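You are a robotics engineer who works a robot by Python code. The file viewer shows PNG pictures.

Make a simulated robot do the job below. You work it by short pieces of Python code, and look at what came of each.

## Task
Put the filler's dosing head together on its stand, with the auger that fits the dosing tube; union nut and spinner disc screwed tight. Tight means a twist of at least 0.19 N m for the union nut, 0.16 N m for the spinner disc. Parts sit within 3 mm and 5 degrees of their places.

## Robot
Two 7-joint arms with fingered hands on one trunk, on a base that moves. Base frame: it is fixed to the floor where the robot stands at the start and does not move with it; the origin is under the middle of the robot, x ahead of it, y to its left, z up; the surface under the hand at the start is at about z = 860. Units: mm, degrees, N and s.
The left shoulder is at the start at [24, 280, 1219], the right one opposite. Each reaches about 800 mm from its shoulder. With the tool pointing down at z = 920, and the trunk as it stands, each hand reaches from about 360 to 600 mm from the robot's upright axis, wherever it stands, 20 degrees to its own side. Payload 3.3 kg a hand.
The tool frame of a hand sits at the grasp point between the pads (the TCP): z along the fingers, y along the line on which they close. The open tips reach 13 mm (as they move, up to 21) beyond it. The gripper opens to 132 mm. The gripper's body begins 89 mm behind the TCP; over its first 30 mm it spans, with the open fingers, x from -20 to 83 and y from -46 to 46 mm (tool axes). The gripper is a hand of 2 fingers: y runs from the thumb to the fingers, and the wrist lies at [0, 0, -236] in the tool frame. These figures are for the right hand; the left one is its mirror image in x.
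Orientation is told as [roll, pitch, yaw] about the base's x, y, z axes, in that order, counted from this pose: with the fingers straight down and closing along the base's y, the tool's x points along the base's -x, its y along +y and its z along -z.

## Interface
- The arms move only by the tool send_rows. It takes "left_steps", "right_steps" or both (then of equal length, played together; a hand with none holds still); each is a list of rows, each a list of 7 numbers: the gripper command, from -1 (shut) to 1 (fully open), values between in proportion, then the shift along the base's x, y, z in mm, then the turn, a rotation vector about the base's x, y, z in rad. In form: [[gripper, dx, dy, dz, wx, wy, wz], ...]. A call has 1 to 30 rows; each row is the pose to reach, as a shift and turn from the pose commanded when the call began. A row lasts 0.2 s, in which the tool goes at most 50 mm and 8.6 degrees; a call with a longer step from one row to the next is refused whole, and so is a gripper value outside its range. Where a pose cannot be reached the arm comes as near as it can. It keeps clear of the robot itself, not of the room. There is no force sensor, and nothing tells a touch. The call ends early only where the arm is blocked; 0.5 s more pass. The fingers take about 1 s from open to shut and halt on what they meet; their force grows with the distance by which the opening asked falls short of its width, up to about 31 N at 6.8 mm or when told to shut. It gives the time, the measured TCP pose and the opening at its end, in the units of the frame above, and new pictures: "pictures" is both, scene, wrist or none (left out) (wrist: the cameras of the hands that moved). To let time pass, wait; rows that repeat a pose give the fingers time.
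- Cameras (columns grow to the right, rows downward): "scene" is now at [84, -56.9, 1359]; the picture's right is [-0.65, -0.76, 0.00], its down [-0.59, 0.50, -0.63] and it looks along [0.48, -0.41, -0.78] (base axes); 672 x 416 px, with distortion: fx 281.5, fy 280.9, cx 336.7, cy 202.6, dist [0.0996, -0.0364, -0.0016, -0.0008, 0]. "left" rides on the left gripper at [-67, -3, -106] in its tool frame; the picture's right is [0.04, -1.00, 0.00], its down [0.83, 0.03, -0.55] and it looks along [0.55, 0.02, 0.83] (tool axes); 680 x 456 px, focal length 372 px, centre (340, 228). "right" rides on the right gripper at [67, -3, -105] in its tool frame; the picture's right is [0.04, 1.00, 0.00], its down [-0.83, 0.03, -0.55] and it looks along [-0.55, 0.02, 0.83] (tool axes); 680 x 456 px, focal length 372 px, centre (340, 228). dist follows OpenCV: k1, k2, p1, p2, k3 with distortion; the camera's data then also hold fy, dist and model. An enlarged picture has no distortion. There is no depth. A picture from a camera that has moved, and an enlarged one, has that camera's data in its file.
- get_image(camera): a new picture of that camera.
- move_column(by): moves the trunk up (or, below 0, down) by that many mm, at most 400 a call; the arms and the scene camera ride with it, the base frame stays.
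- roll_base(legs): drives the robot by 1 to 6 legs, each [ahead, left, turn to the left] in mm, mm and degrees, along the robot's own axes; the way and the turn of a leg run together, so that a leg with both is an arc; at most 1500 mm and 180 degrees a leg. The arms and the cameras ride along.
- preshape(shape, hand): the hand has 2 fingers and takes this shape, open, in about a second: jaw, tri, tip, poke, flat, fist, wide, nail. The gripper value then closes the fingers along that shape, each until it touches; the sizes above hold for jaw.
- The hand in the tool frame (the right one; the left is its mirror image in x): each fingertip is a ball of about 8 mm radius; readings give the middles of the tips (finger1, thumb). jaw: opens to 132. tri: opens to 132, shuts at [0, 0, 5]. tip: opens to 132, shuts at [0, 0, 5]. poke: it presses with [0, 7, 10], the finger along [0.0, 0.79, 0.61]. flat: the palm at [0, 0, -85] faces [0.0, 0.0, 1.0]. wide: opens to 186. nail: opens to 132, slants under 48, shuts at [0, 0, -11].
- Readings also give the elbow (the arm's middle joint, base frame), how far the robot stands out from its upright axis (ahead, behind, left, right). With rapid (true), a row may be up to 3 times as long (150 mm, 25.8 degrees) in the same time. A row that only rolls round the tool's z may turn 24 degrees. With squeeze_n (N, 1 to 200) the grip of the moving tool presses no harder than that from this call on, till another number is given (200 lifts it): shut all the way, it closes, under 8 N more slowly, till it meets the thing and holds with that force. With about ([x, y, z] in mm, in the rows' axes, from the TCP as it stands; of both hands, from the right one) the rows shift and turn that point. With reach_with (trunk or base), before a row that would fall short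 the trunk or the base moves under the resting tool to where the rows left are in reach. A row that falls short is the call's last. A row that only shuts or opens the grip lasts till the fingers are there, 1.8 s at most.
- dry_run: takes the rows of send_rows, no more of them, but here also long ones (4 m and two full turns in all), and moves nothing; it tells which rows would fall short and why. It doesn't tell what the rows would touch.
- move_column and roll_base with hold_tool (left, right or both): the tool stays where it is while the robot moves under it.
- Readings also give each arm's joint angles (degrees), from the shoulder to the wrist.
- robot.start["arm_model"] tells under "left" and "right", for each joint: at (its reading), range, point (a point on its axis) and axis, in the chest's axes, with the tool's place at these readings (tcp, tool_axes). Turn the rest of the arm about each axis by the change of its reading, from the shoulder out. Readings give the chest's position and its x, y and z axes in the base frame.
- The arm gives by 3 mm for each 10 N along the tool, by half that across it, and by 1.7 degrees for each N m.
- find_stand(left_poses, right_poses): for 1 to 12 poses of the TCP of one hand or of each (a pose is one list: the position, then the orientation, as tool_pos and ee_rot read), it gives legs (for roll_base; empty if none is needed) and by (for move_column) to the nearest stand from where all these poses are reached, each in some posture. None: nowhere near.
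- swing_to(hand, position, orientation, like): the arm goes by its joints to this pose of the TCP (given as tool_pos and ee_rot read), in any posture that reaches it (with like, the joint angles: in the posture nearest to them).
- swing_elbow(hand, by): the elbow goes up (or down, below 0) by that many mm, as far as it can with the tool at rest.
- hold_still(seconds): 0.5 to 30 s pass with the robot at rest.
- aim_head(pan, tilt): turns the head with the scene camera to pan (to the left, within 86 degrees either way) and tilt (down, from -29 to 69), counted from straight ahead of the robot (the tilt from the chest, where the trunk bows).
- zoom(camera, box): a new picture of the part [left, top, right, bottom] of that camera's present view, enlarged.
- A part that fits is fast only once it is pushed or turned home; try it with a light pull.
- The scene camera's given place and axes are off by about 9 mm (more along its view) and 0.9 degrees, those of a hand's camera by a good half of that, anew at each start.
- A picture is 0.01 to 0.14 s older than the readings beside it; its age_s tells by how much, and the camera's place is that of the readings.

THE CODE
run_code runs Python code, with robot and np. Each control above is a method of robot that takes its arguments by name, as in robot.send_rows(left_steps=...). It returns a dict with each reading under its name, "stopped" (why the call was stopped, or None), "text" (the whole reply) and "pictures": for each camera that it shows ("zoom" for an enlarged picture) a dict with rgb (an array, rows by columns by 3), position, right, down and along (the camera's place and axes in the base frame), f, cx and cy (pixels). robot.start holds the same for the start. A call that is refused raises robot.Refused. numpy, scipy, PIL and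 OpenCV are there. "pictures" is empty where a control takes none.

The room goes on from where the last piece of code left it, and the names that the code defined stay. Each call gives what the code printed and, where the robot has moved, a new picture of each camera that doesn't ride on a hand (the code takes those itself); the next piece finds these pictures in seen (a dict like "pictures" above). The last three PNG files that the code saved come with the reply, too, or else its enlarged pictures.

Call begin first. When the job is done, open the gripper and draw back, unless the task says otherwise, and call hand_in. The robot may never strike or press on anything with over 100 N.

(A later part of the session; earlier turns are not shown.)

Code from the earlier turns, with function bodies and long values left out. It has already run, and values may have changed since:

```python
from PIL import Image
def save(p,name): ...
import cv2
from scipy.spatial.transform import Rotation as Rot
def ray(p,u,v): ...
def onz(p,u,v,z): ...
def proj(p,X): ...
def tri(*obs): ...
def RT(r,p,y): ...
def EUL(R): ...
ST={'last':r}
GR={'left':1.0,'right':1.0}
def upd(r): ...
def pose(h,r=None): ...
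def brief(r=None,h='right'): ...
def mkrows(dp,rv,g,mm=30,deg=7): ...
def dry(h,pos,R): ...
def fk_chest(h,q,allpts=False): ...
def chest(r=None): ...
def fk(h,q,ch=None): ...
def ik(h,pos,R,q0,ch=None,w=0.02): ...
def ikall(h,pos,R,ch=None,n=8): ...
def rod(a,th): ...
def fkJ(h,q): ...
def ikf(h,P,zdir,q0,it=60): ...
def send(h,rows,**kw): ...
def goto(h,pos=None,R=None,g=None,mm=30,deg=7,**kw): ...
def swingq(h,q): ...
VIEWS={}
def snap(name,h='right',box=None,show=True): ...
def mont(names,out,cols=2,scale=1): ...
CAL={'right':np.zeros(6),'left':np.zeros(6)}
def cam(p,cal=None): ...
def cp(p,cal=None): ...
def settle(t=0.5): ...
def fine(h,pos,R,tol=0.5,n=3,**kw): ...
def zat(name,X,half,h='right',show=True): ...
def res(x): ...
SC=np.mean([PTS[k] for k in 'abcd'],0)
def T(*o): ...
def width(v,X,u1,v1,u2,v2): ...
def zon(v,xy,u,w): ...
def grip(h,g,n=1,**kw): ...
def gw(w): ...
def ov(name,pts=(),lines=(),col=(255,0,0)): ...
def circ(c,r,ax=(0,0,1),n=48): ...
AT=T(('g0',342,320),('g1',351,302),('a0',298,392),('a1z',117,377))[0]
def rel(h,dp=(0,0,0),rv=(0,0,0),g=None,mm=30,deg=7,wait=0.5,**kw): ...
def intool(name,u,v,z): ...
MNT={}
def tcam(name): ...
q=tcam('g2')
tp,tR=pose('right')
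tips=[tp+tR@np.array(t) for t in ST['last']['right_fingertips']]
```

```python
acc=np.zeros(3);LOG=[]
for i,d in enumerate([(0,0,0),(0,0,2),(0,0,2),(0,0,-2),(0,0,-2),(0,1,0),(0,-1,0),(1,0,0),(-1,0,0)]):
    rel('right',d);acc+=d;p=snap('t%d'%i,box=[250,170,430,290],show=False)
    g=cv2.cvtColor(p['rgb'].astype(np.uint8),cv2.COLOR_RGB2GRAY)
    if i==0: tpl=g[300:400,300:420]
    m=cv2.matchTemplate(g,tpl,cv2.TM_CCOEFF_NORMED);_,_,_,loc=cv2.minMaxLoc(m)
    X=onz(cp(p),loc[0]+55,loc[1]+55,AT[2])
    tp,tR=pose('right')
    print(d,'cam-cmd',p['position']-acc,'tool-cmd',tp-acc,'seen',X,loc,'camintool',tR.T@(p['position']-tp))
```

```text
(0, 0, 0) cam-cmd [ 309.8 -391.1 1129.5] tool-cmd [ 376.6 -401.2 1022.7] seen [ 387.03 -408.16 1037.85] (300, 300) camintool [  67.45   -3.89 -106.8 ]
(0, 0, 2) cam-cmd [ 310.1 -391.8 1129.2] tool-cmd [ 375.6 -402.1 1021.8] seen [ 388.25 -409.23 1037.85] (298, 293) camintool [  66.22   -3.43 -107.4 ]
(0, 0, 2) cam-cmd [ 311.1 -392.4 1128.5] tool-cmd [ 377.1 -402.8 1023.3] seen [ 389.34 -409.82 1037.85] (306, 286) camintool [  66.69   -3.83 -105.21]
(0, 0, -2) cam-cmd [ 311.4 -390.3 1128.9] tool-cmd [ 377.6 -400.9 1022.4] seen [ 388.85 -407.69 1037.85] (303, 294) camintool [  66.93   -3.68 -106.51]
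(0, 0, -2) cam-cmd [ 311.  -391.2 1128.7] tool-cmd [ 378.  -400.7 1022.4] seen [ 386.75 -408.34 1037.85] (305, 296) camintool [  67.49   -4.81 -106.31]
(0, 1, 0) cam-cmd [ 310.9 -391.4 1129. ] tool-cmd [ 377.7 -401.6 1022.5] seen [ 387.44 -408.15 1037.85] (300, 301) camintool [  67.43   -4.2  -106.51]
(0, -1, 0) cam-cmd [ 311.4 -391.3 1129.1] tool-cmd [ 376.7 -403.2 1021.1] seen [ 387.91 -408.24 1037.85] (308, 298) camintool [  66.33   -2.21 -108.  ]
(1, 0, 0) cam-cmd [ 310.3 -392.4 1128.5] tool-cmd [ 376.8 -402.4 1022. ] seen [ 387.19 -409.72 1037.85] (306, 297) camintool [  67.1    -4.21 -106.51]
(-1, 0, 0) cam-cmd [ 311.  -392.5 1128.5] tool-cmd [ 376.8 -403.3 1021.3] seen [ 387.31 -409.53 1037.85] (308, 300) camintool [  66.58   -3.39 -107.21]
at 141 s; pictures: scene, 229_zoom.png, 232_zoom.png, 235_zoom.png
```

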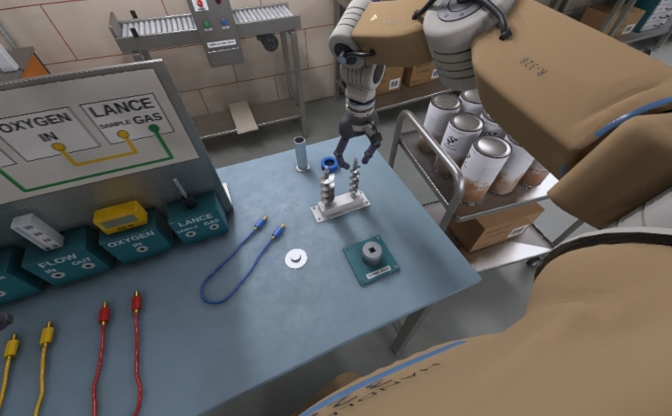

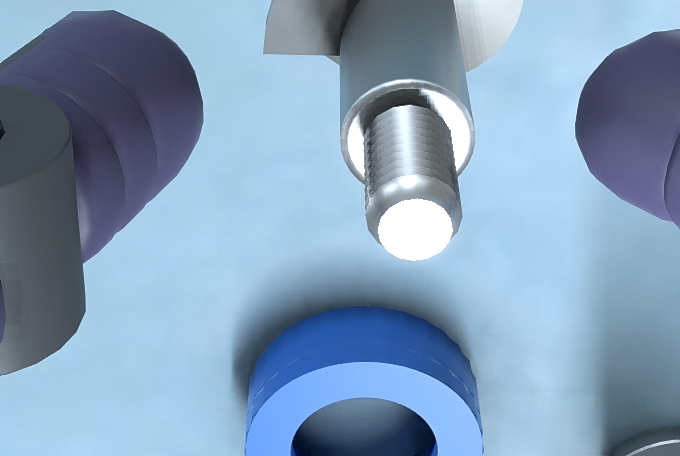

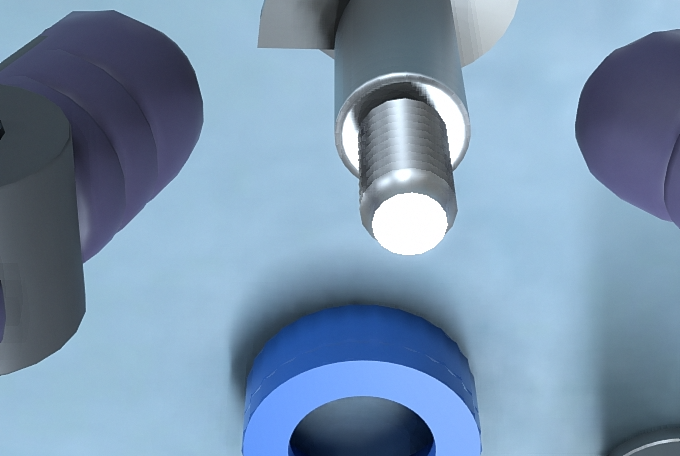

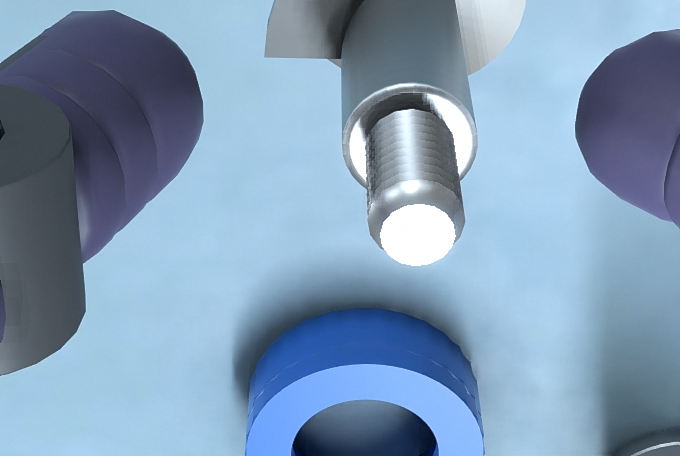

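```python
def avgmount(h):
    P=[];Rs=[];seenp=set()
    for n,p in VIEWS.items():
        if p['hand']!=h or n[0]=='c':continue
        key=tuple(np.round(p['position'],0))
        if key in seenp: continue
        seenp.add(key);tp,tR=p['tool'];P.append(tR.T@(p['position']-tp))
        if abs(p['f']-371.6)<1 or True:
            Rs.append(tR.T@np.array([p['right'],p['down'],p['along']]).T)
    return np.array(P),Rot.from_matrix(np.array(Rs))
P,Rs=avgmount('right');print(len(P),P.mean(0),P.std(0));Rm=Rs.mean();print(Rm.as_matrix().T.round(4).tolist(),np.degrees((Rs*Rm.inv()).magnitude()).round(2))
print({k:v for k,v in VIEWS['t0'].items() if k!='rgb'})
```

```text
22 [  66.27   -3.27 -106.26] [0.95 0.9  0.83]
[[0.0411, 0.9992, 0.0001], [-0.8322, 0.0342, -0.5533], [-0.5529, 0.0227, 0.833]] [0.16 0.04 0.16 0.08 0.21 0.12 0.2  0.08 0.16 0.11 0.17 0.09 0.12 0.05
 0.1  0.14 0.22 0.15 0.17 0.11 0.06 0.16]
{'position': array([ 309.8, -391.1, 1129.5]), 'right': array([0.17, 0.99, 0.  ]), 'down': array([ 0.82, -0.14,  0.55]), 'along': array([ 0.55, -0.09, -0.83]), 'f': 1403.9, 'cx': 340.0, 'cy': 220.4, 'age_s': 0.028, 'tool': (array([ 376.6, -401.2, 1022.7]), array([[-0.98,  0.21,  0.  ],
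       [ 0.21,  0.98,  0.  ],
       [ 0.  ,  0.  , -1.  ]])), 'hand': 'right'}
at 141 s; pictures: none, as the robot has not moved
```

```python
MNT['right']=(P.mean(0),Rm.as_matrix())
def tcam(name):
    p=VIEWS[name] if isinstance(name,str) else name;h=p['hand'];c=CAL[h];o,Rc=MNT[h]
    Rt=Rot.from_rotvec(np.radians(c[3:])).as_matrix()@Rc
    q=dict(p);q.update(position=o+c[:3],right=Rt[:,0],down=Rt[:,1],along=Rt[:,2]);return q
def ovq(q,pts=(),lines=(),col=(255,0,0),im=None):
    im=np.ascontiguousarray(q['rgb']).astype(np.uint8).copy() if im is None else im
    for X in pts:
        u,v=proj(q,X);cv2.drawMarker(im,(int(round(u)),int(round(v))),col,cv2.MARKER_CROSS,9,1)
    for L in lines:
        cv2.polylines(im,[np.round(proj(q,L)*16).astype(np.int32)],False,col,1,cv2.LINE_AA,4)
    return im
snap('g4',box=[250,140,430,260],show=False);q=tcam('g4')
tips=np.array(ST['last']['right_fingertips']);print(tips)
im=ovq(q,list(tips)+[(0,0,-15),(0,0,5)],[circ((0,0,-2.5),6),circ((0,0,-15),3.2)]+[circ(t,8.5,ax=t-q['position']) for t in tips])
Image.fromarray(cv2.resize(im,None,fx=1.5,fy=1.5,interpolation=cv2.INTER_CUBIC)).save('m1.png')
```

```text
[[ -0.3  25.5   4.5]
 [  0.3 -26.6   5.1]]
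at 141 s; pictures: m1.png
```

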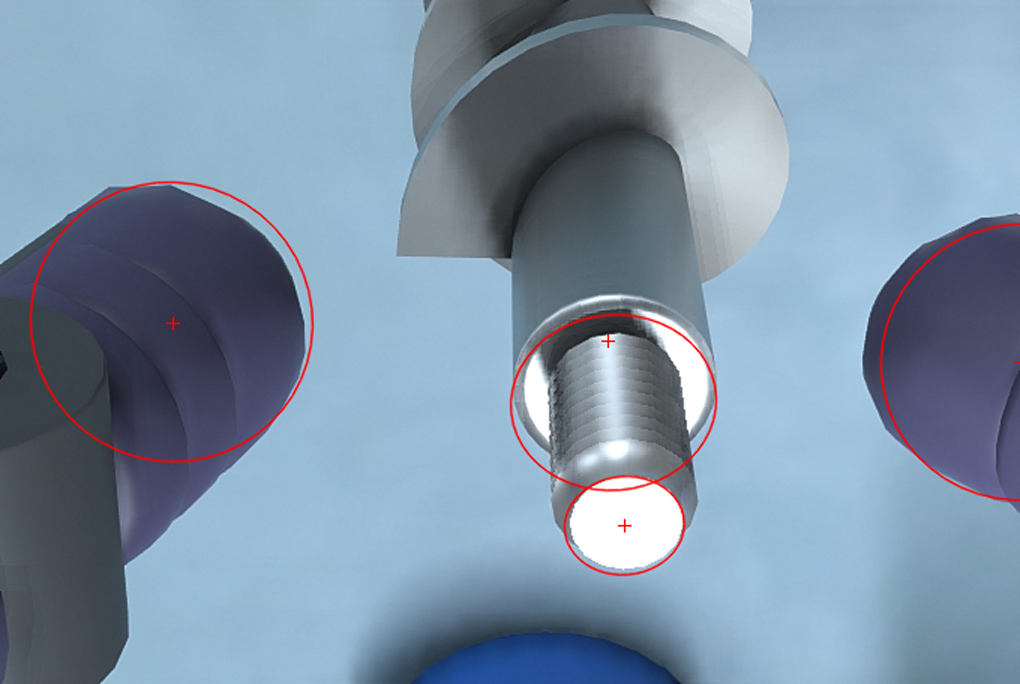

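```python
tR=pose('right')[1]
rel('right',tR@np.array([0,0.8,0.5]))
grip('right',gw(18));grip('right',-1,squeeze_n=6);settle();brief();print(ST['last']['right_fingertips'])
snap('g5',box=[250,140,430,260],show=False)
grip('right',-1,n=3,squeeze_n=25);settle();brief();print(ST['last']['right_fingertips'])
snap('g6',box=[250,140,430,260],show=False)
zat('g7',AT-[0,0,70],45,h='scene')
mont([ovq(tcam(n),[(0,0,-15)],[circ((0,0,-1.5),6)]) for n in ['g5','g6']],'m1.png')
```

```text
right t 145.1 pos [376.8, -402.1, 1020.5] rot [0.1, 0.0, -12.4] w 8.8 q [95.3, 26.7, -124.9, 45.2, -68.6, 25.7, 34.5] stopped None
[[-0.2, 10.3, 5.3], [-0.6, -12.9, 4.6]]
right t 147.1 pos [376.8, -402.2, 1020.5] rot [0.1, 0.0, -12.4] w 8.8 q [95.3, 26.7, -124.9, 45.2, -68.6, 25.7, 34.5] stopped None
[[-0.2, 10.3, 5.3], [0.6, -12.5, 4.3]]
at 147 s; pictures: scene, g7.png, m1.png
```

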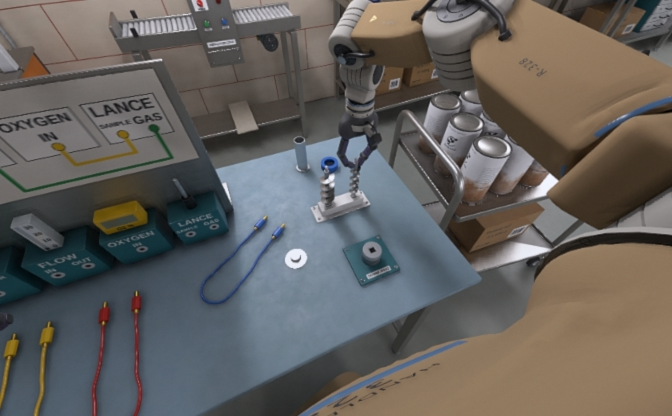

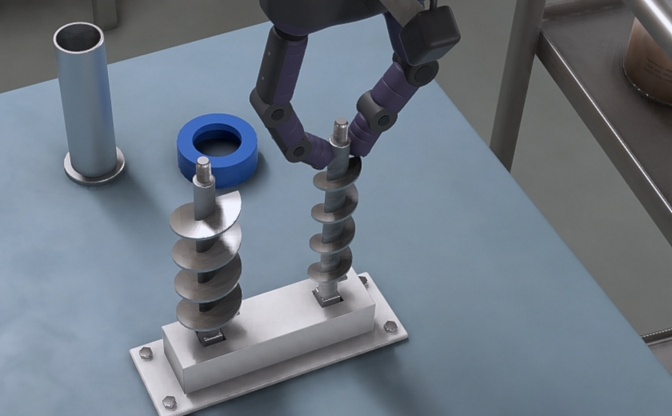

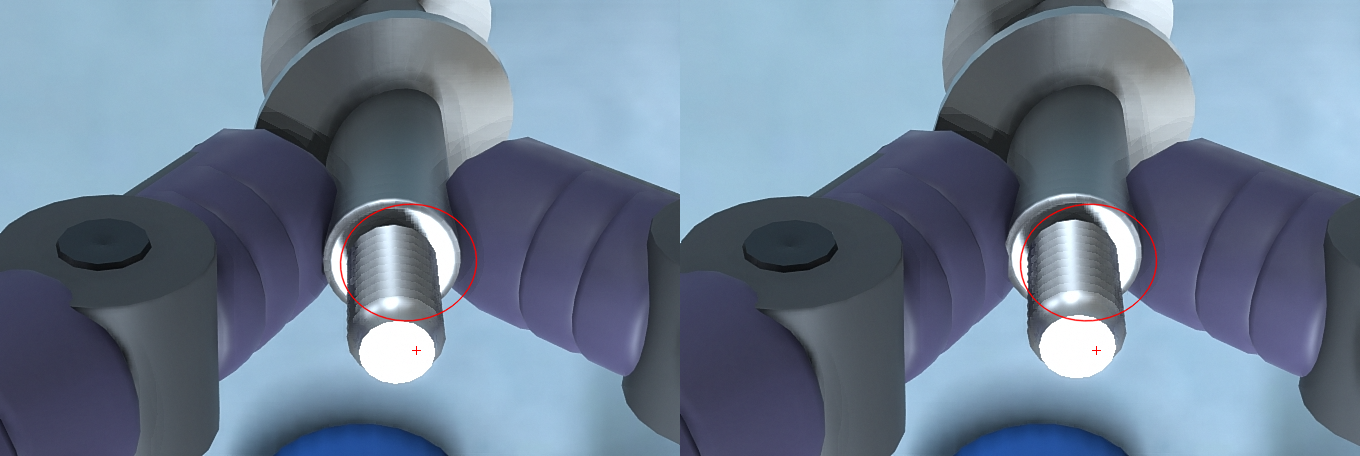

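```python
rel('right',(0,0,12),mm=4);zat('g8',AT-[0,0,70],45,h='scene',show=False);brief()
rel('right',(0,0,33),mm=6);brief()
zat('g9',AT-[0,0,45],45,h='scene',show=False)
snap('g10',box=[250,60,430,180],show=False);snap('g11',box=[250,140,430,260],show=False)
mont(['g8','g9'],'m1.png');mont([ovq(tcam(n),[(0,0,-15)],[circ((0,0,-1.5),6),np.array([[0,0,-15],[0,0,150]])]) for n in ['g10','g11']],'m2.png')
```

```text
right t 148.7 pos [376.2, -401.7, 1033.3] rot [0.1, 0.0, -12.4] w 8.3 q [97.0, 27.1, -124.5, 46.3, -70.2, 25.7, 34.4] stopped None
right t 151.2 pos [377.2, -402.9, 1067.3] rot [0.1, 0.0, -12.4] w 8.4 q [101.2, 27.2, -124.5, 47.2, -74.1, 26.9, 33.3] stopped None
at 151 s; pictures: scene, m1.png, m2.png
```

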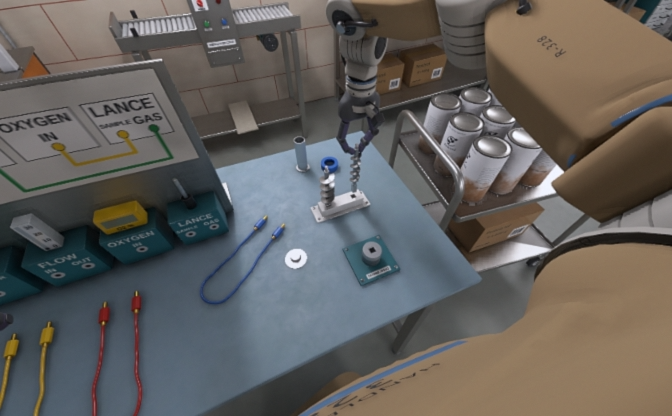

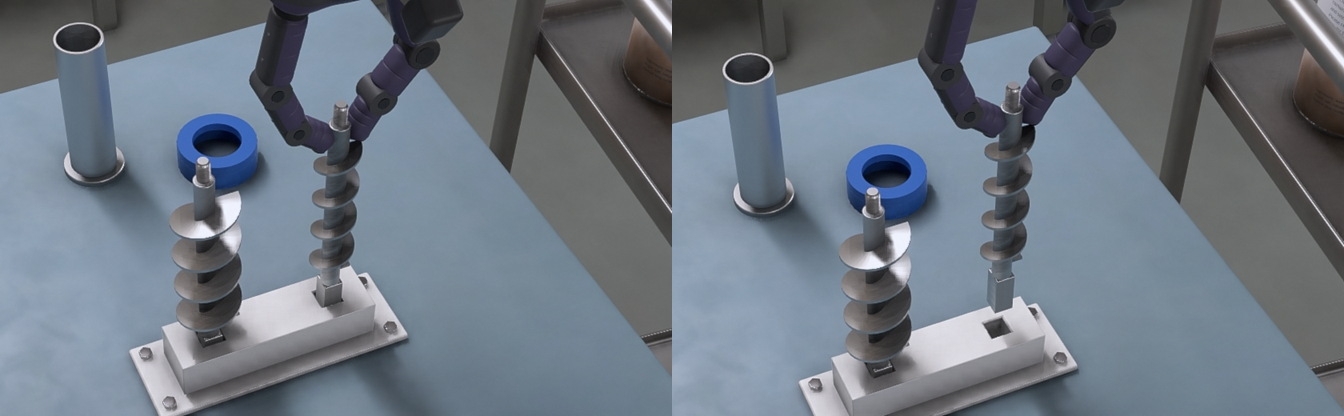

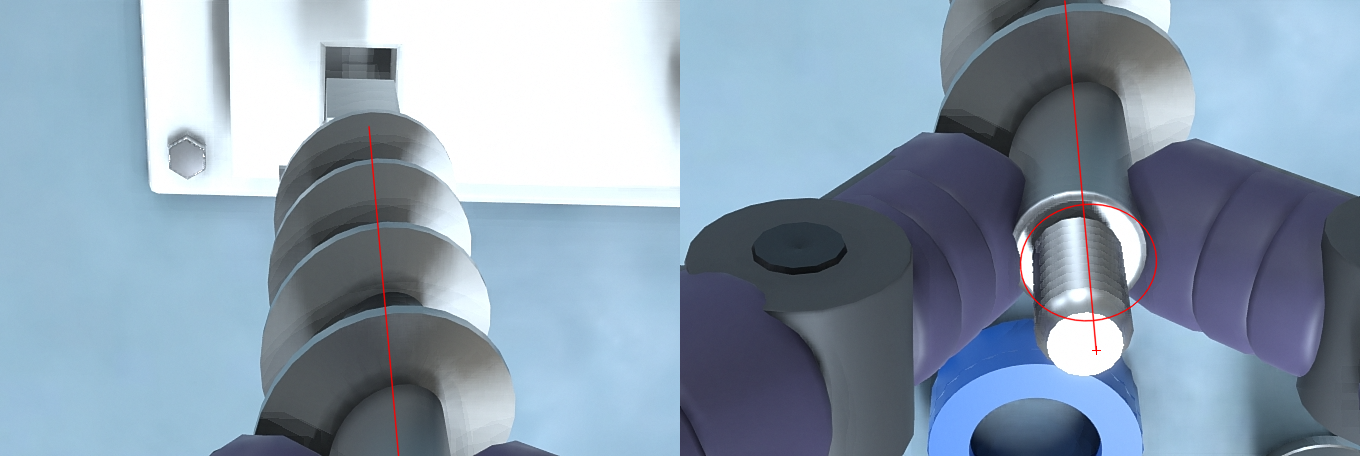

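```python
q=tcam('g10');e1,e2=onz(q,327,78,152.5),onz(q,395,80,152.5);print(e1,e2,np.degrees(np.arctan2(e2[0]-e1[0],e2[1]-e1[1])))
rel('right',(0,0,20),mm=10)
goto('right',(SC[0],SC[1],1088),RT(0,0,-11.8),mm=15);settle(1);brief()
rel('right',(0,0,-12),mm=6);brief()
def sq(c,a,yaw):
    t=np.radians(yaw+45+90*np.arange(5));return np.array(c)+a/np.sqrt(2)*np.c_[np.cos(t),np.sin(t),0*t]
snap('h0',box=[270,30,410,124],show=False)
zat('h1',SC+[0,0,20],36,h='scene')
q=tcam('h0');im=ovq(q,[],[sq((0,0,152.5),12,0)]);im=ovq(cp('h0'),[],[sq(SC,16,-11.8)],col=(0,255,0),im=im)
Image.fromarray(cv2.resize(im,None,fx=1.5,fy=1.5,interpolation=cv2.INTER_CUBIC)).save('m1.png')
```

```text
[  7.24  -7.63 152.5 ] [  7.36   4.37 152.5 ] 0.5758241957659019
right t 156.8 pos [194.9, -322.3, 1087.7] rot [0.0, 0.2, -11.9] w 8.0 q [114.5, 50.9, -116.4, 125.3, -75.5, 8.2, 83.8] stopped None
right t 158.7 pos [196.0, -324.1, 1075.9] rot [0.1, 0.2, -11.9] w 8.0 q [113.1, 50.5, -118.4, 124.1, -73.4, 6.1, 82.9] stopped None
at 159 s; pictures: scene, h1.png, m1.png
```

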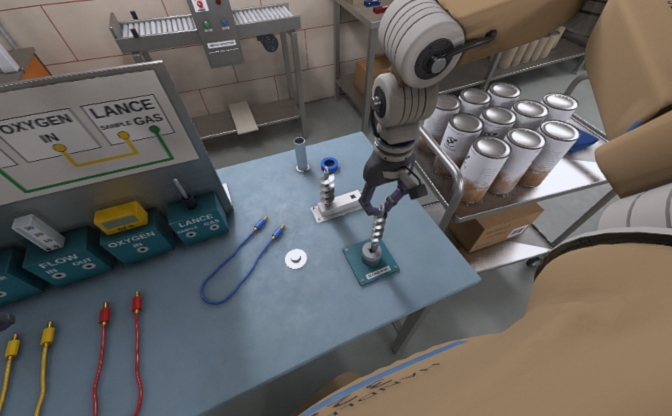

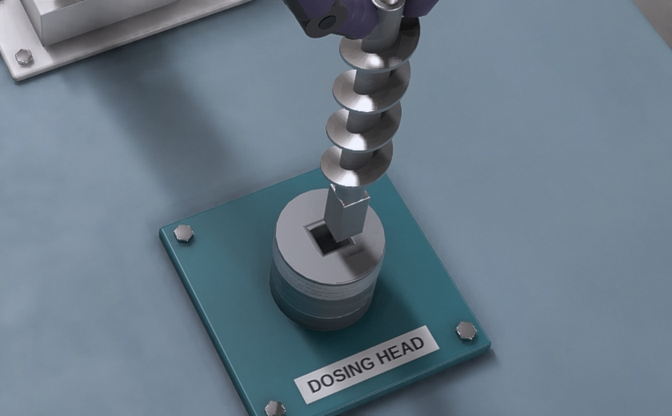

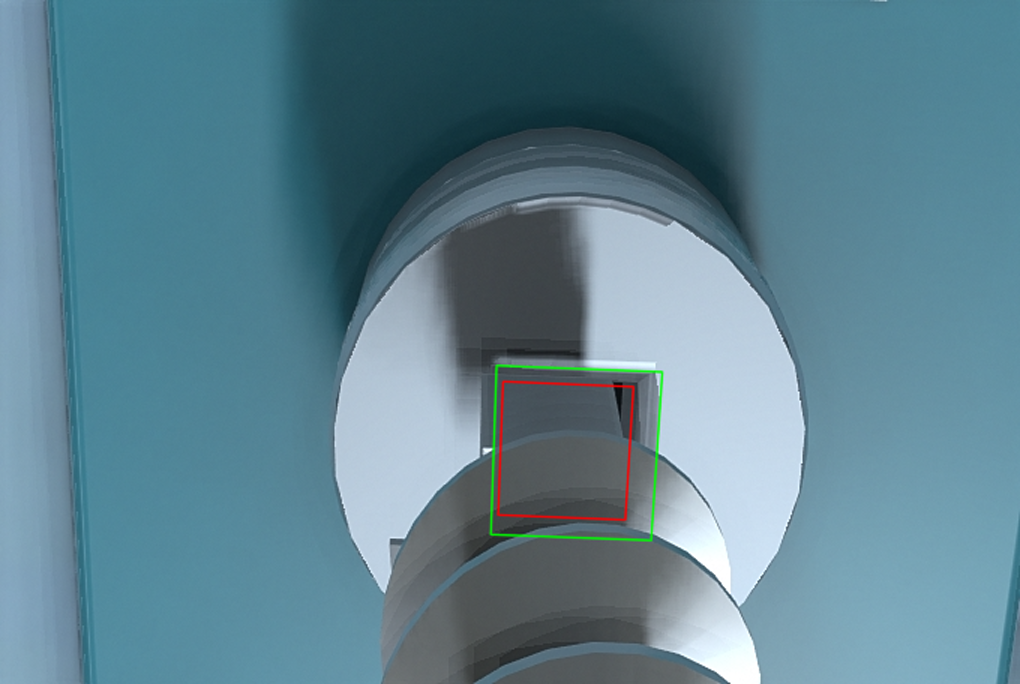

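```python
q=tcam('h0')
s1,s2=onz(q,488/1.5,357/1.5,166),onz(q,656/1.5,363/1.5,166);print(s1,s2)
c1,c2=onz(q,333/1.5,432/1.5,166),onz(q,808/1.5,432/1.5,166);print(c1,c2)
b1,b2=onz(q,484/1.5,368/1.5,152.5),onz(q,613/1.5,372/1.5,152.5);print(b1,b2)
off=((s1+s2)/2-[8,0,0])-((b1+b2)/2-[6,0,0]);print(off)
tR=pose('right')[1]
d=tR@np.array([off[0],off[1],0]);d[2]=0;print(d)
rel('right',d+[0,0,-8],mm=4);brief()
snap('h2',box=[285,45,395,119],show=False)
zat('h3',SC+[0,0,10],35,h='scene')
q=tcam('h2');im=ovq(q,[],[]);
Image.fromarray(cv2.resize(im,None,fx=1.5,fy=1.5,interpolation=cv2.INTER_CUBIC)).save('m1.png')
```

```text
[  5.14  -7.29 166.  ] [  5.21   8.89 166.  ]
[ -2.37 -22.15 166.  ] [ -0.62  24.16 166.  ]
[  7.06  -7.71 152.5 ] [  7.16   4.11 152.5 ]
[-3.94  2.6  13.5 ]
[4.39 1.73 0.  ]
right t 160.1 pos [200.0, -322.5, 1069.7] rot [0.1, 0.2, -11.9] w 8.0 q [111.8, 49.8, -118.6, 122.8, -72.7, 5.2, 82.3] stopped None
at 160 s; pictures: scene, h3.png, m1.png
```

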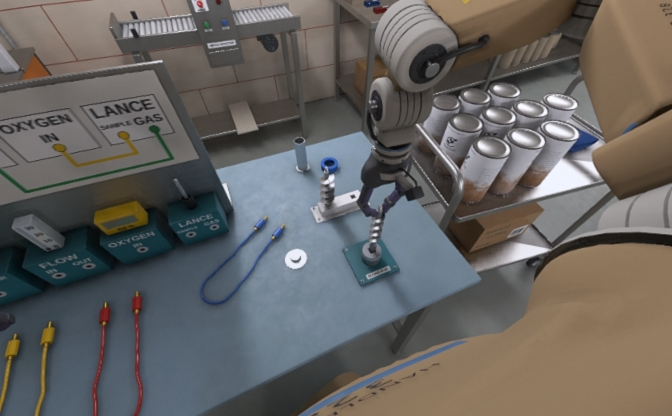

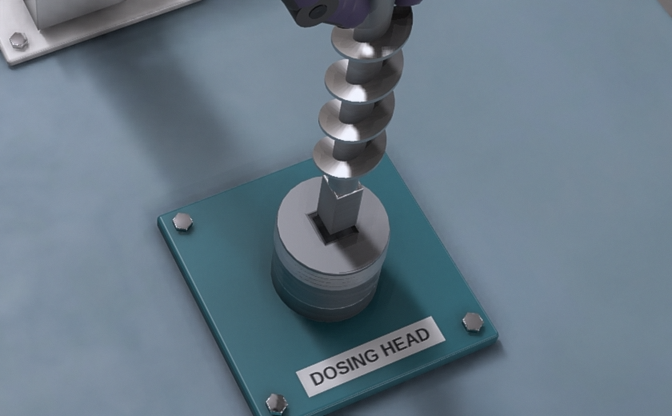

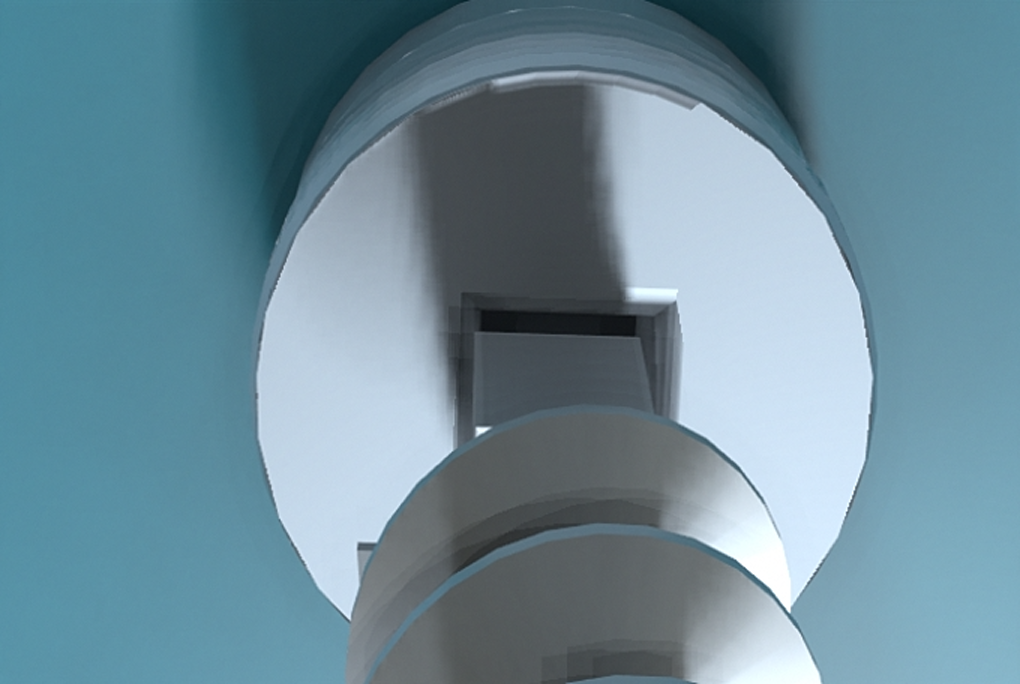

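```python
q=tcam('h2');zs=158.7
s1,s2=onz(q,461/1.5,286/1.5,zs),onz(q,680/1.5,290/1.5,zs);print(s1,s2)
b1,b2=onz(q,475/1.5,332/1.5,152.5),onz(q,640/1.5,337/1.5,152.5);print(b1,b2)
off=((s1+s2)/2-[8,0,0])-((b1+b2)/2-[6,0,0]);print(off)
d=tR@np.array([off[0],off[1],0]);d[2]=0;print(d)
rel('right',d+[0,0,-4.5],mm=2);brief()
snap('h2',box=[285,45,395,119],show=False)
zat('h3',SC+[0,0,10],35,h='scene')
q=tcam('h2');im=ovq(q,[],[]);
Image.fromarray(cv2.resize(im,None,fx=1.5,fy=1.5,interpolation=cv2.INTER_CUBIC)).save('m1.png')
```

```text
[  8.65  -8.95 158.7 ] [  8.99   7.11 158.7 ]
[  6.84  -7.85 152.5 ] [  6.95   4.06 152.5 ]
[-0.07  0.97  6.2 ]
[0.27 0.94 0.  ]
right t 161.4 pos [201.4, -320.8, 1066.4] rot [0.0, 0.2, -11.9] w 8.0 q [111.2, 49.5, -118.7, 122.4, -72.4, 4.8, 82.2] stopped None
at 161 s; pictures: scene, h3.png, m1.png
```

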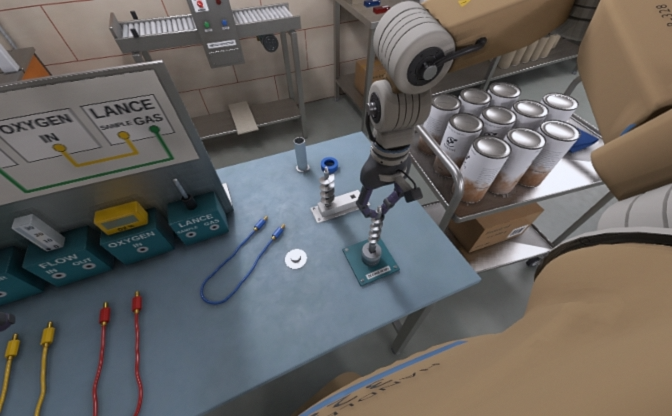

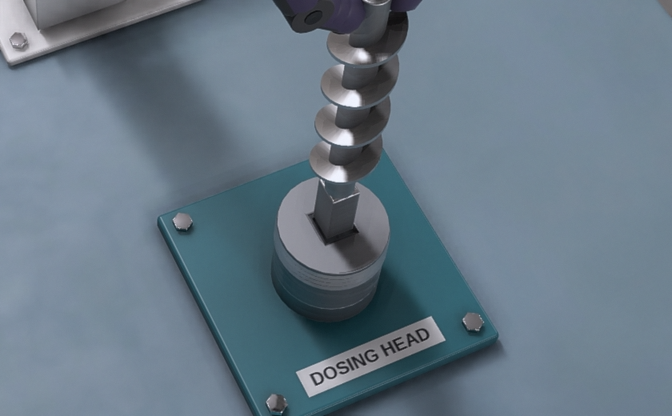

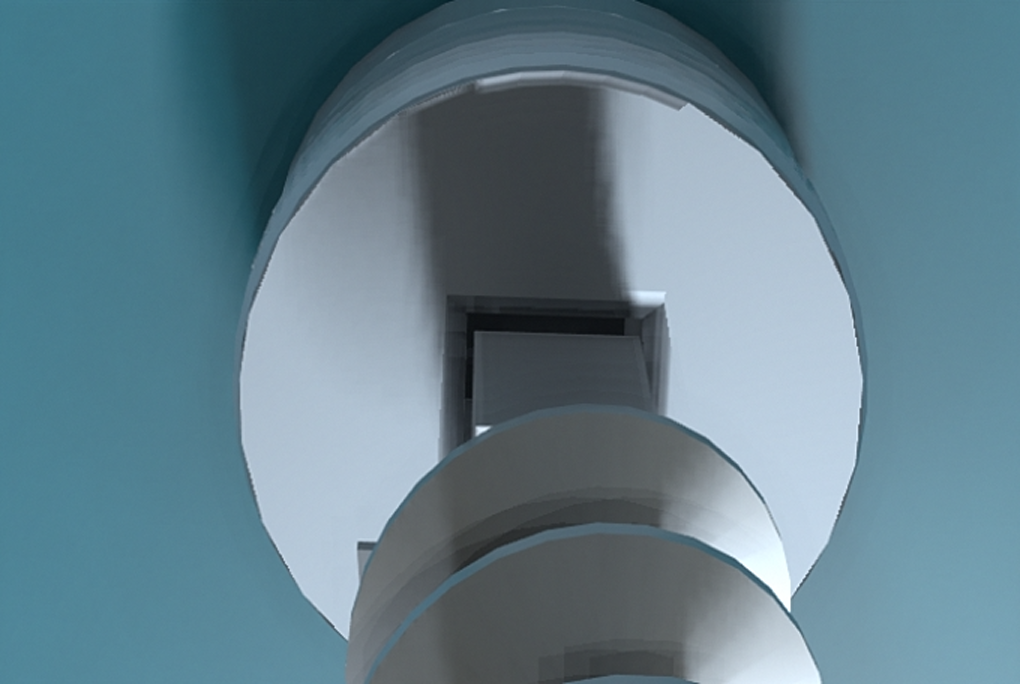

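```python
rel('right',(-0.7,0.1,-1),mm=2)
rel('right',(0,0,-8),mm=1.5);brief()
snap('h4',box=[250,50,430,170],show=False);snap('h5',box=[250,140,430,260],show=False)
zat('h3',SC+[0,0,10],35,h='scene')
mont([VIEWS['h4']['rgb'],ovq(tcam('h5'),[(0,0,-15)],[circ((0,0,-1.5),6)])],'m1.png')
```

```text
right t 164.4 pos [200.8, -320.9, 1057.2] rot [0.0, 0.2, -11.9] w 8.0 q [109.6, 49.3, -119.0, 121.8, -71.5, 3.3, 81.8] stopped None
at 164 s; pictures: scene, h3.png, m1.png
```

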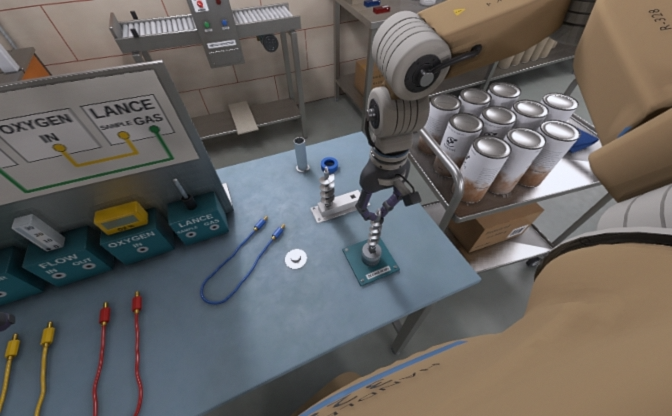

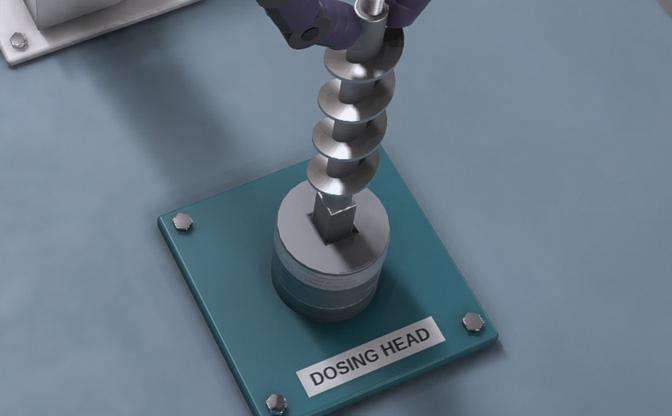

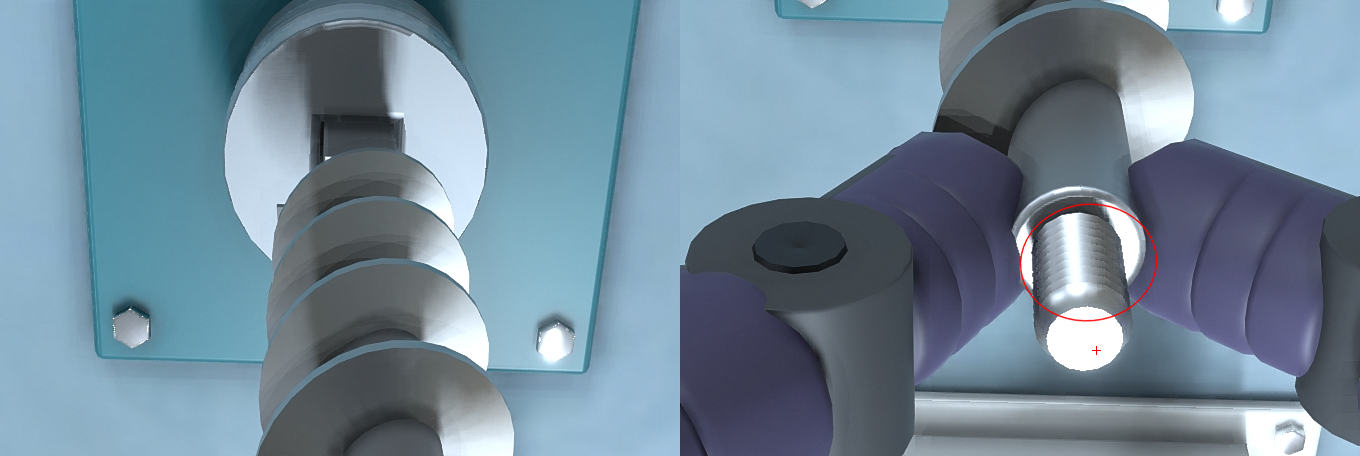

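```python
def tipuv(name):
    g=VIEWS[name]['rgb'].astype(int).min(2);m=(g>245).astype(np.uint8);m[:290]=0;m[400:]=0;m[:,:340]=0;m[:,470:]=0
    m=cv2.morphologyEx(m,cv2.MORPH_OPEN,np.ones((15,15),np.uint8));n,l,st,c=cv2.connectedComponentsWithStats(m);i=1+np.argmax(st[1:,4]);return c[i],st[i,4]
print(tipuv('h5'))
for dz in [-8,-5,-3,-2]:
    rel('right',(0,0,dz),mm=1.5);snap('h6',box=[250,140,430,260],show=False);print(dz,pose('right')[0],tipuv('h6'))
snap('h4',box=[250,50,430,170],show=False)
zat('h3',SC+[0,0,10],35,h='scene')
mont([VIEWS['h4']['rgb'],ovq(tcam('h6'),[(0,0,-15)],[circ((0,0,-1.5),6)])],'m1.png')
```

```text
(array([404.48, 338.29]), np.int32(3772))
-8 [ 199.5 -319.5 1047.4] (array([405.54, 335.38]), np.int32(3789))
-5 [ 198.4 -320.5 1043. ] (array([405.34, 336.01]), np.int32(3806))
-3 [ 199.9 -319.1 1040.5] (array([405.52, 335.97]), np.int32(3796))
-2 [ 200.1 -321.1 1037.5] (array([405.01, 336.15]), np.int32(3814))
at 170 s; pictures: scene, h3.png, m1.png
```

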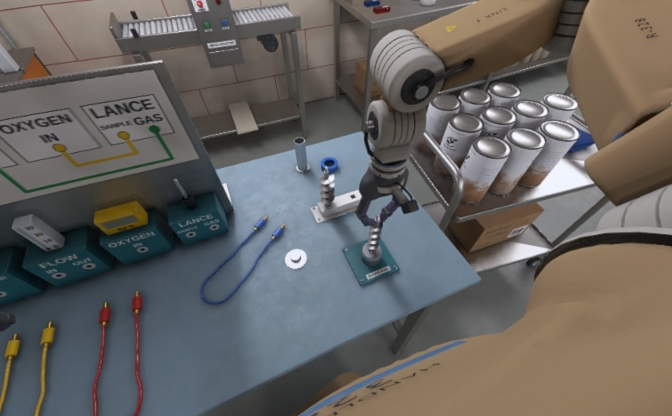

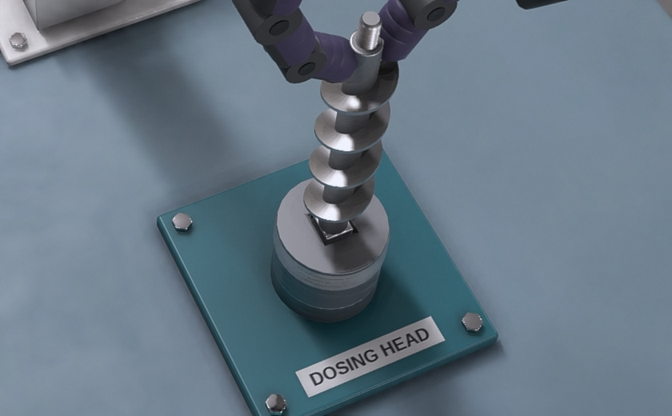

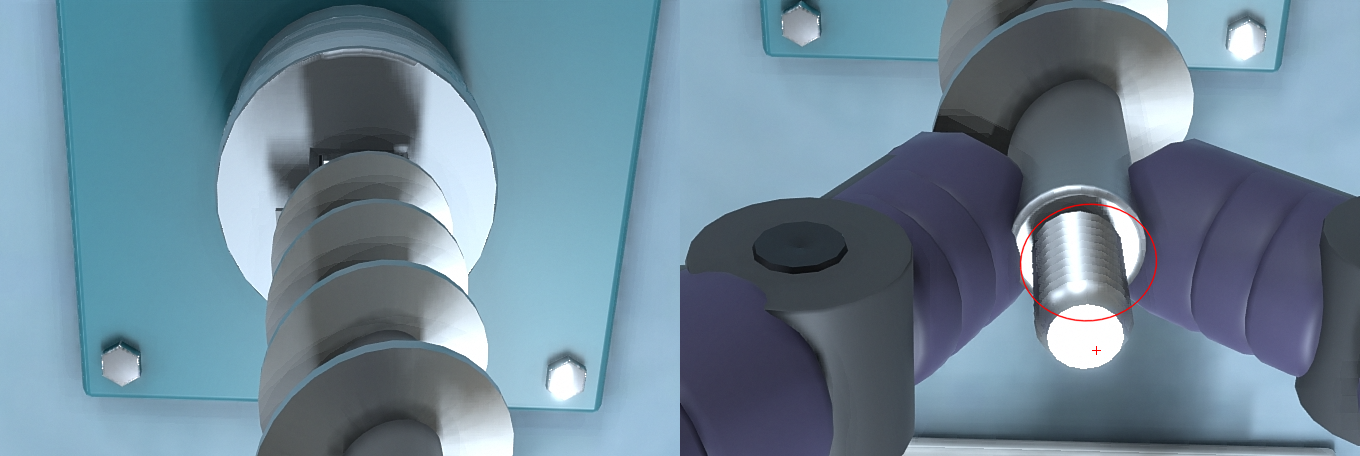

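```python
def boltuv(name,tpl=None):
    g=cv2.cvtColor(VIEWS[name]['rgb'].astype(np.uint8),cv2.COLOR_RGB2GRAY)
    m=cv2.matchTemplate(g[:120,60:200],tpl,cv2.TM_CCOEFF_NORMED);return cv2.minMaxLoc(m)[3]
tplb=cv2.cvtColor(VIEWS['h6']['rgb'].astype(np.uint8),cv2.COLOR_RGB2GRAY)[2:62,85:150].copy()
print(boltuv('h6',tplb))
for dz in [-1.5,-1.5,-1.5]:
    rel('right',(0,0,dz),mm=1.5);snap('h7',box=[250,140,430,260],show=False);print(dz,pose('right')[0],tipuv('h7'),boltuv('h7',tplb))
zat('h3',SC+[0,0,10],35,h='scene')
```

```text
(25, 2)
-1.5 [ 198.7 -322.5 1036. ] (array([404.55, 335.57]), np.int32(3791)) (27, 7)
-1.5 [ 199.1 -322.6 1035.8] (array([404.32, 337.12]), np.int32(3804)) (28, 6)
-1.5 [ 198.2 -321.8 1036.8] (array([404.92, 337.38]), np.int32(3809)) (27, 7)
at 173 s; pictures: scene, h3.png
```

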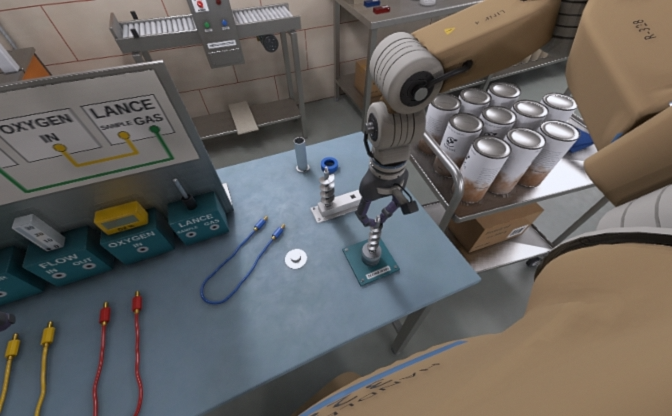

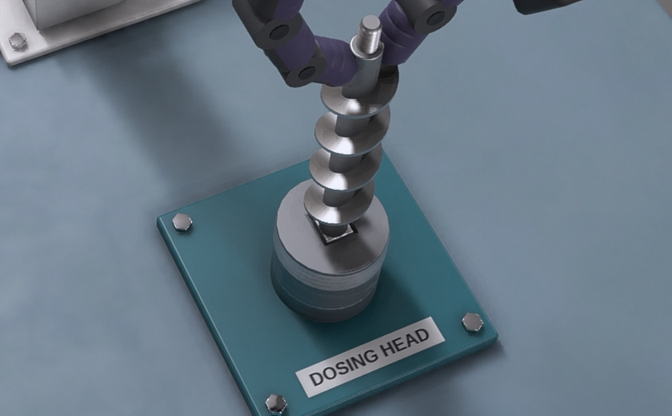

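```python
rel('right',(0,0,2.5),mm=2)
grip('right',gw(16),n=2);grip('right',gw(45),n=2);settle()
snap('h8',box=[250,140,430,260],show=False)
rel('right',(0,0,55),mm=12);brief();settle()
zat('i0',(SC[0],SC[1],1010),80,show=False)
goto('right',None,RT(0,0,70),deg=8);settle(1)
zat('i1',(SC[0],SC[1],1010),80,show=False)
A2=np.array([SC[0],SC[1],1053.])
mont([ov(v,[A2],[circ(A2-[0,0,14],6),np.array([A2,SC]),circ(SC,23.3)]) for v in ['i0','i1']],'m1.png')
zat('h3',SC+[0,0,70],55,h='scene')
```

```text
right t 179.2 pos [197.0, -320.3, 1090.6] rot [0.0, 0.2, -11.9] w 45.8 q [117.0, 49.6, -119.6, 124.4, -73.3, 9.3, 83.7] stopped None
at 183 s; pictures: scene, m1.png, h3.png
```

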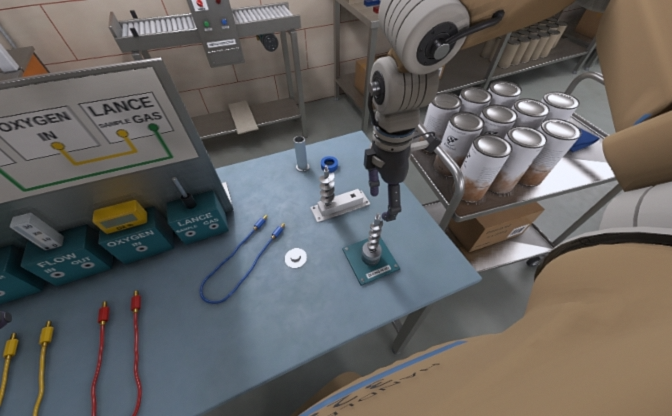

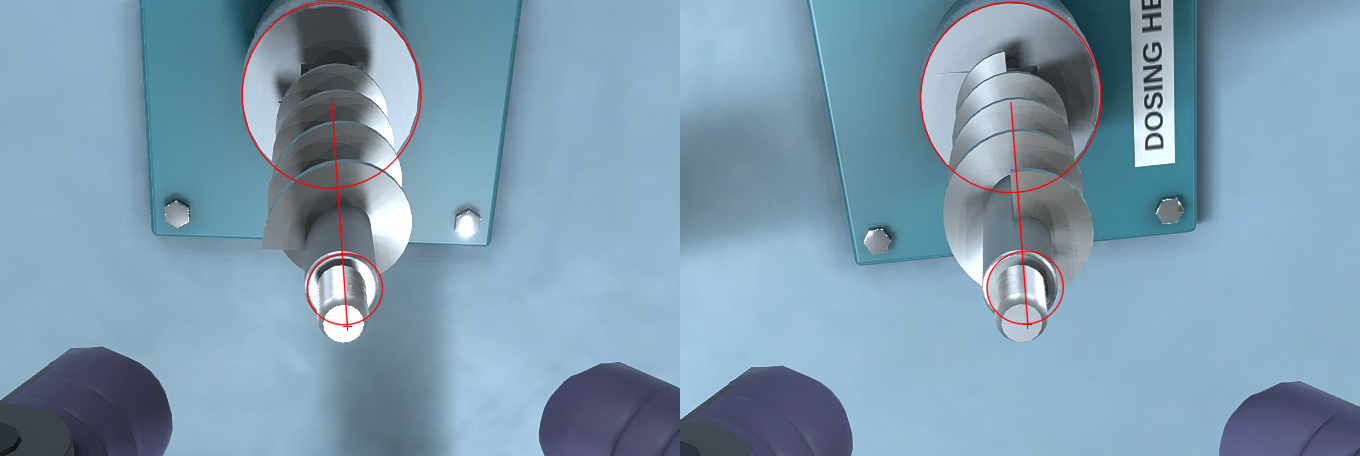

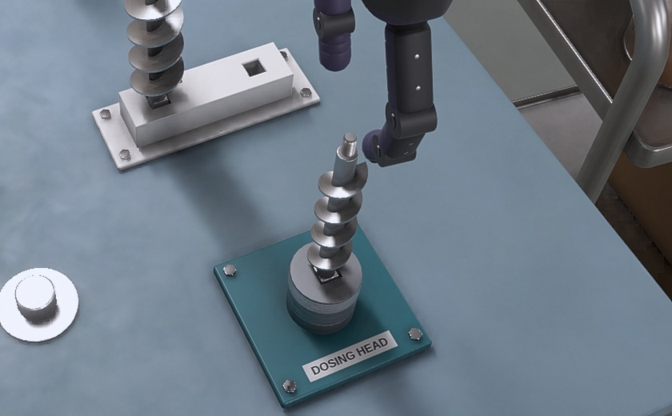

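```python
print(T(('i0',343,323),('i1',341,323)))
def zd(az,t): return np.array([np.sin(np.radians(t))*np.cos(np.radians(az)),np.sin(np.radians(t))*np.sin(np.radians(az)),-np.cos(np.radians(t))])
def reach(base,cz,P,z,seed=None):
    x,y,hd=base;C=Rot.from_euler('z',hd,degrees=True).as_matrix();c=np.array([x,y,cz])+C@[5,0,0]
    q,e,m=ikf('right',C.T@(np.array(P)-c),C.T@z,seed if seed is not None else [105,30,-118,90,-63,0,0],it=40)
    return q,e,m
for base,cz in [((-125,0,0),1220),((-10,0,0),1220),((-10,0,15),1220),((-10,0,15),1150),((-60,-30,20),1300)]:
    print(base,cz)
    for n,P in [('tube',(592,-358,962)),('nut',(541,-432,876))]:
        print('  ',n,[ (t,)+ (lambda r:(int(r[1]),int(r[2]),int(r[0][3])))(reach(base,cz,P,zd(-12,t))) for t in (0,10,20,30,40)])
print('place tube')
for base,cz in [((-125,0,0),1376),((-125,0,-13),1376),((-125,-80,0),1376),((-150,-80,-13),1400),((-125,0,-13),1450)]:
    print(base,cz)
    for z in (1165,1010):
        print('  ',z,[ (t,)+ (lambda r:(int(r[1]),int(r[2]),int(r[0][3])))(reach(base,cz,(199,-323,z),zd(-12,t))) for t in (0,10,20,30,40)])
```

```text
(array([ 199.23, -323.3 , 1051.73]), [0.6, 0.6])
(-125, 0, 0) 1220
   tube [(0, 272, 0, 23), (10, 258, 0, 23), (20, 236, 0, 21), (30, 197, 0, 15), (40, 8, 0, 14)]
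   nut [(0, 248, 0, 19), (10, 222, 0, 21), (20, 178, 0, 20), (30, 59, 0, 12), (40, 0, 37, 39)]
(-10, 0, 0) 1220
   tube [(0, 254, 0, 8), (10, 112, 0, 22), (20, 0, 21, 46), (30, 0, 27, 69), (40, 0, 32, 83)]
   nut [(0, 187, 0, 16), (10, 0, 21, 33), (20, 0, 29, 62), (30, 0, 34, 78), (40, 0, 34, 89)]
(-10, 0, 15) 1220
   tube [(0, 48, 0, 28), (10, 0, 13, 60), (20, 0, 17, 80), (30, 0, 20, 94), (40, 0, 25, 104)]
   nut [(0, 0, 15, 46), (10, 0, 20, 71), (20, 0, 26, 87), (30, 0, 31, 98), (40, 0, 30, 106)]
(-10, 0, 15) 1150
   tube [(0, 293, 0, 45), (10, 0, 8, 57), (20, 0, 11, 78), (30, 0, 13, 94), (40, 0, 15, 105)]
   nut [(0, 0, 8, 49), (10, 0, 11, 73), (20, 0, 15, 90), (30, 0, 20, 102), (40, 0, 30, 112)]
(-60, -30, 20) 1300
   tube [(0, 145, 0, 19), (10, 0, 20, 41), (20, 0, 26, 67), (30, 0, 31, 81), (40, 0, 32, 91)]
   nut [(0, 0, 3, 21), (10, 0, 30, 53), (20, 0, 32, 72), (30, 0, 32, 84), (40, 0, 31, 90)]
place tube
(-125, 0, 0) 1376
   1165 [(0, 0, 12, 123), (10, 0, 8, 135), (20, 10, 0, 144), (30, 72, 0, 144), (40, 145, 0, 144)]
   1010 [(0, 0, 19, 116), (10, 0, 17, 126), (20, 0, 9, 134), (30, 0, 4, 139), (40, 0, 3, 140)]
(-125, 0, -13) 1376
   1165 [(0, 0, 18, 105), (10, 0, 19, 117), (20, 0, 15, 128), (30, 0, 5, 138), (40, 22, 0, 144)]
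   1010 [(0, 0, 21, 98), (10, 0, 23, 110), (20, 0, 23, 119), (30, 0, 17, 126), (40, 0, 14, 129)]
(-125, -80, 0) 1376
   1165 [(0, 0, 18, 124), (10, 0, 9, 134), (20, 3, 0, 144), (30, 61, 0, 144), (40, 114, 0, 144)]
   1010 [(0, 0, 21, 116), (10, 0, 17, 126), (20, 0, 10, 133), (30, 0, 6, 137), (40, 91, 0, 140)]
(-150, -80, -13) 1400
   1165 [(0, 0, 21, 98), (10, 0, 22, 110), (20, 0, 21, 121), (30, 0, 13, 130), (40, 0, 6, 137)]
   1010 [(0, 0, 23, 88), (10, 0, 24, 100), (20, 0, 23, 109), (30, 0, 20, 115), (40, 0, 11, 117)]
(-125, 0, -13) 1450
   1165 [(0, 0, 19, 104), (10, 0, 20, 116), (20, 0, 16, 127), (30, 0, 8, 135), (40, 0, 2, 141)]
   1010 [(0, 0, 25, 88), (10, 0, 27, 100), (20, 0, 29, 108), (30, 0, 29, 114), (40, 0, 26, 117)]
at 183 s; pictures: none, as the robot has not moved
```

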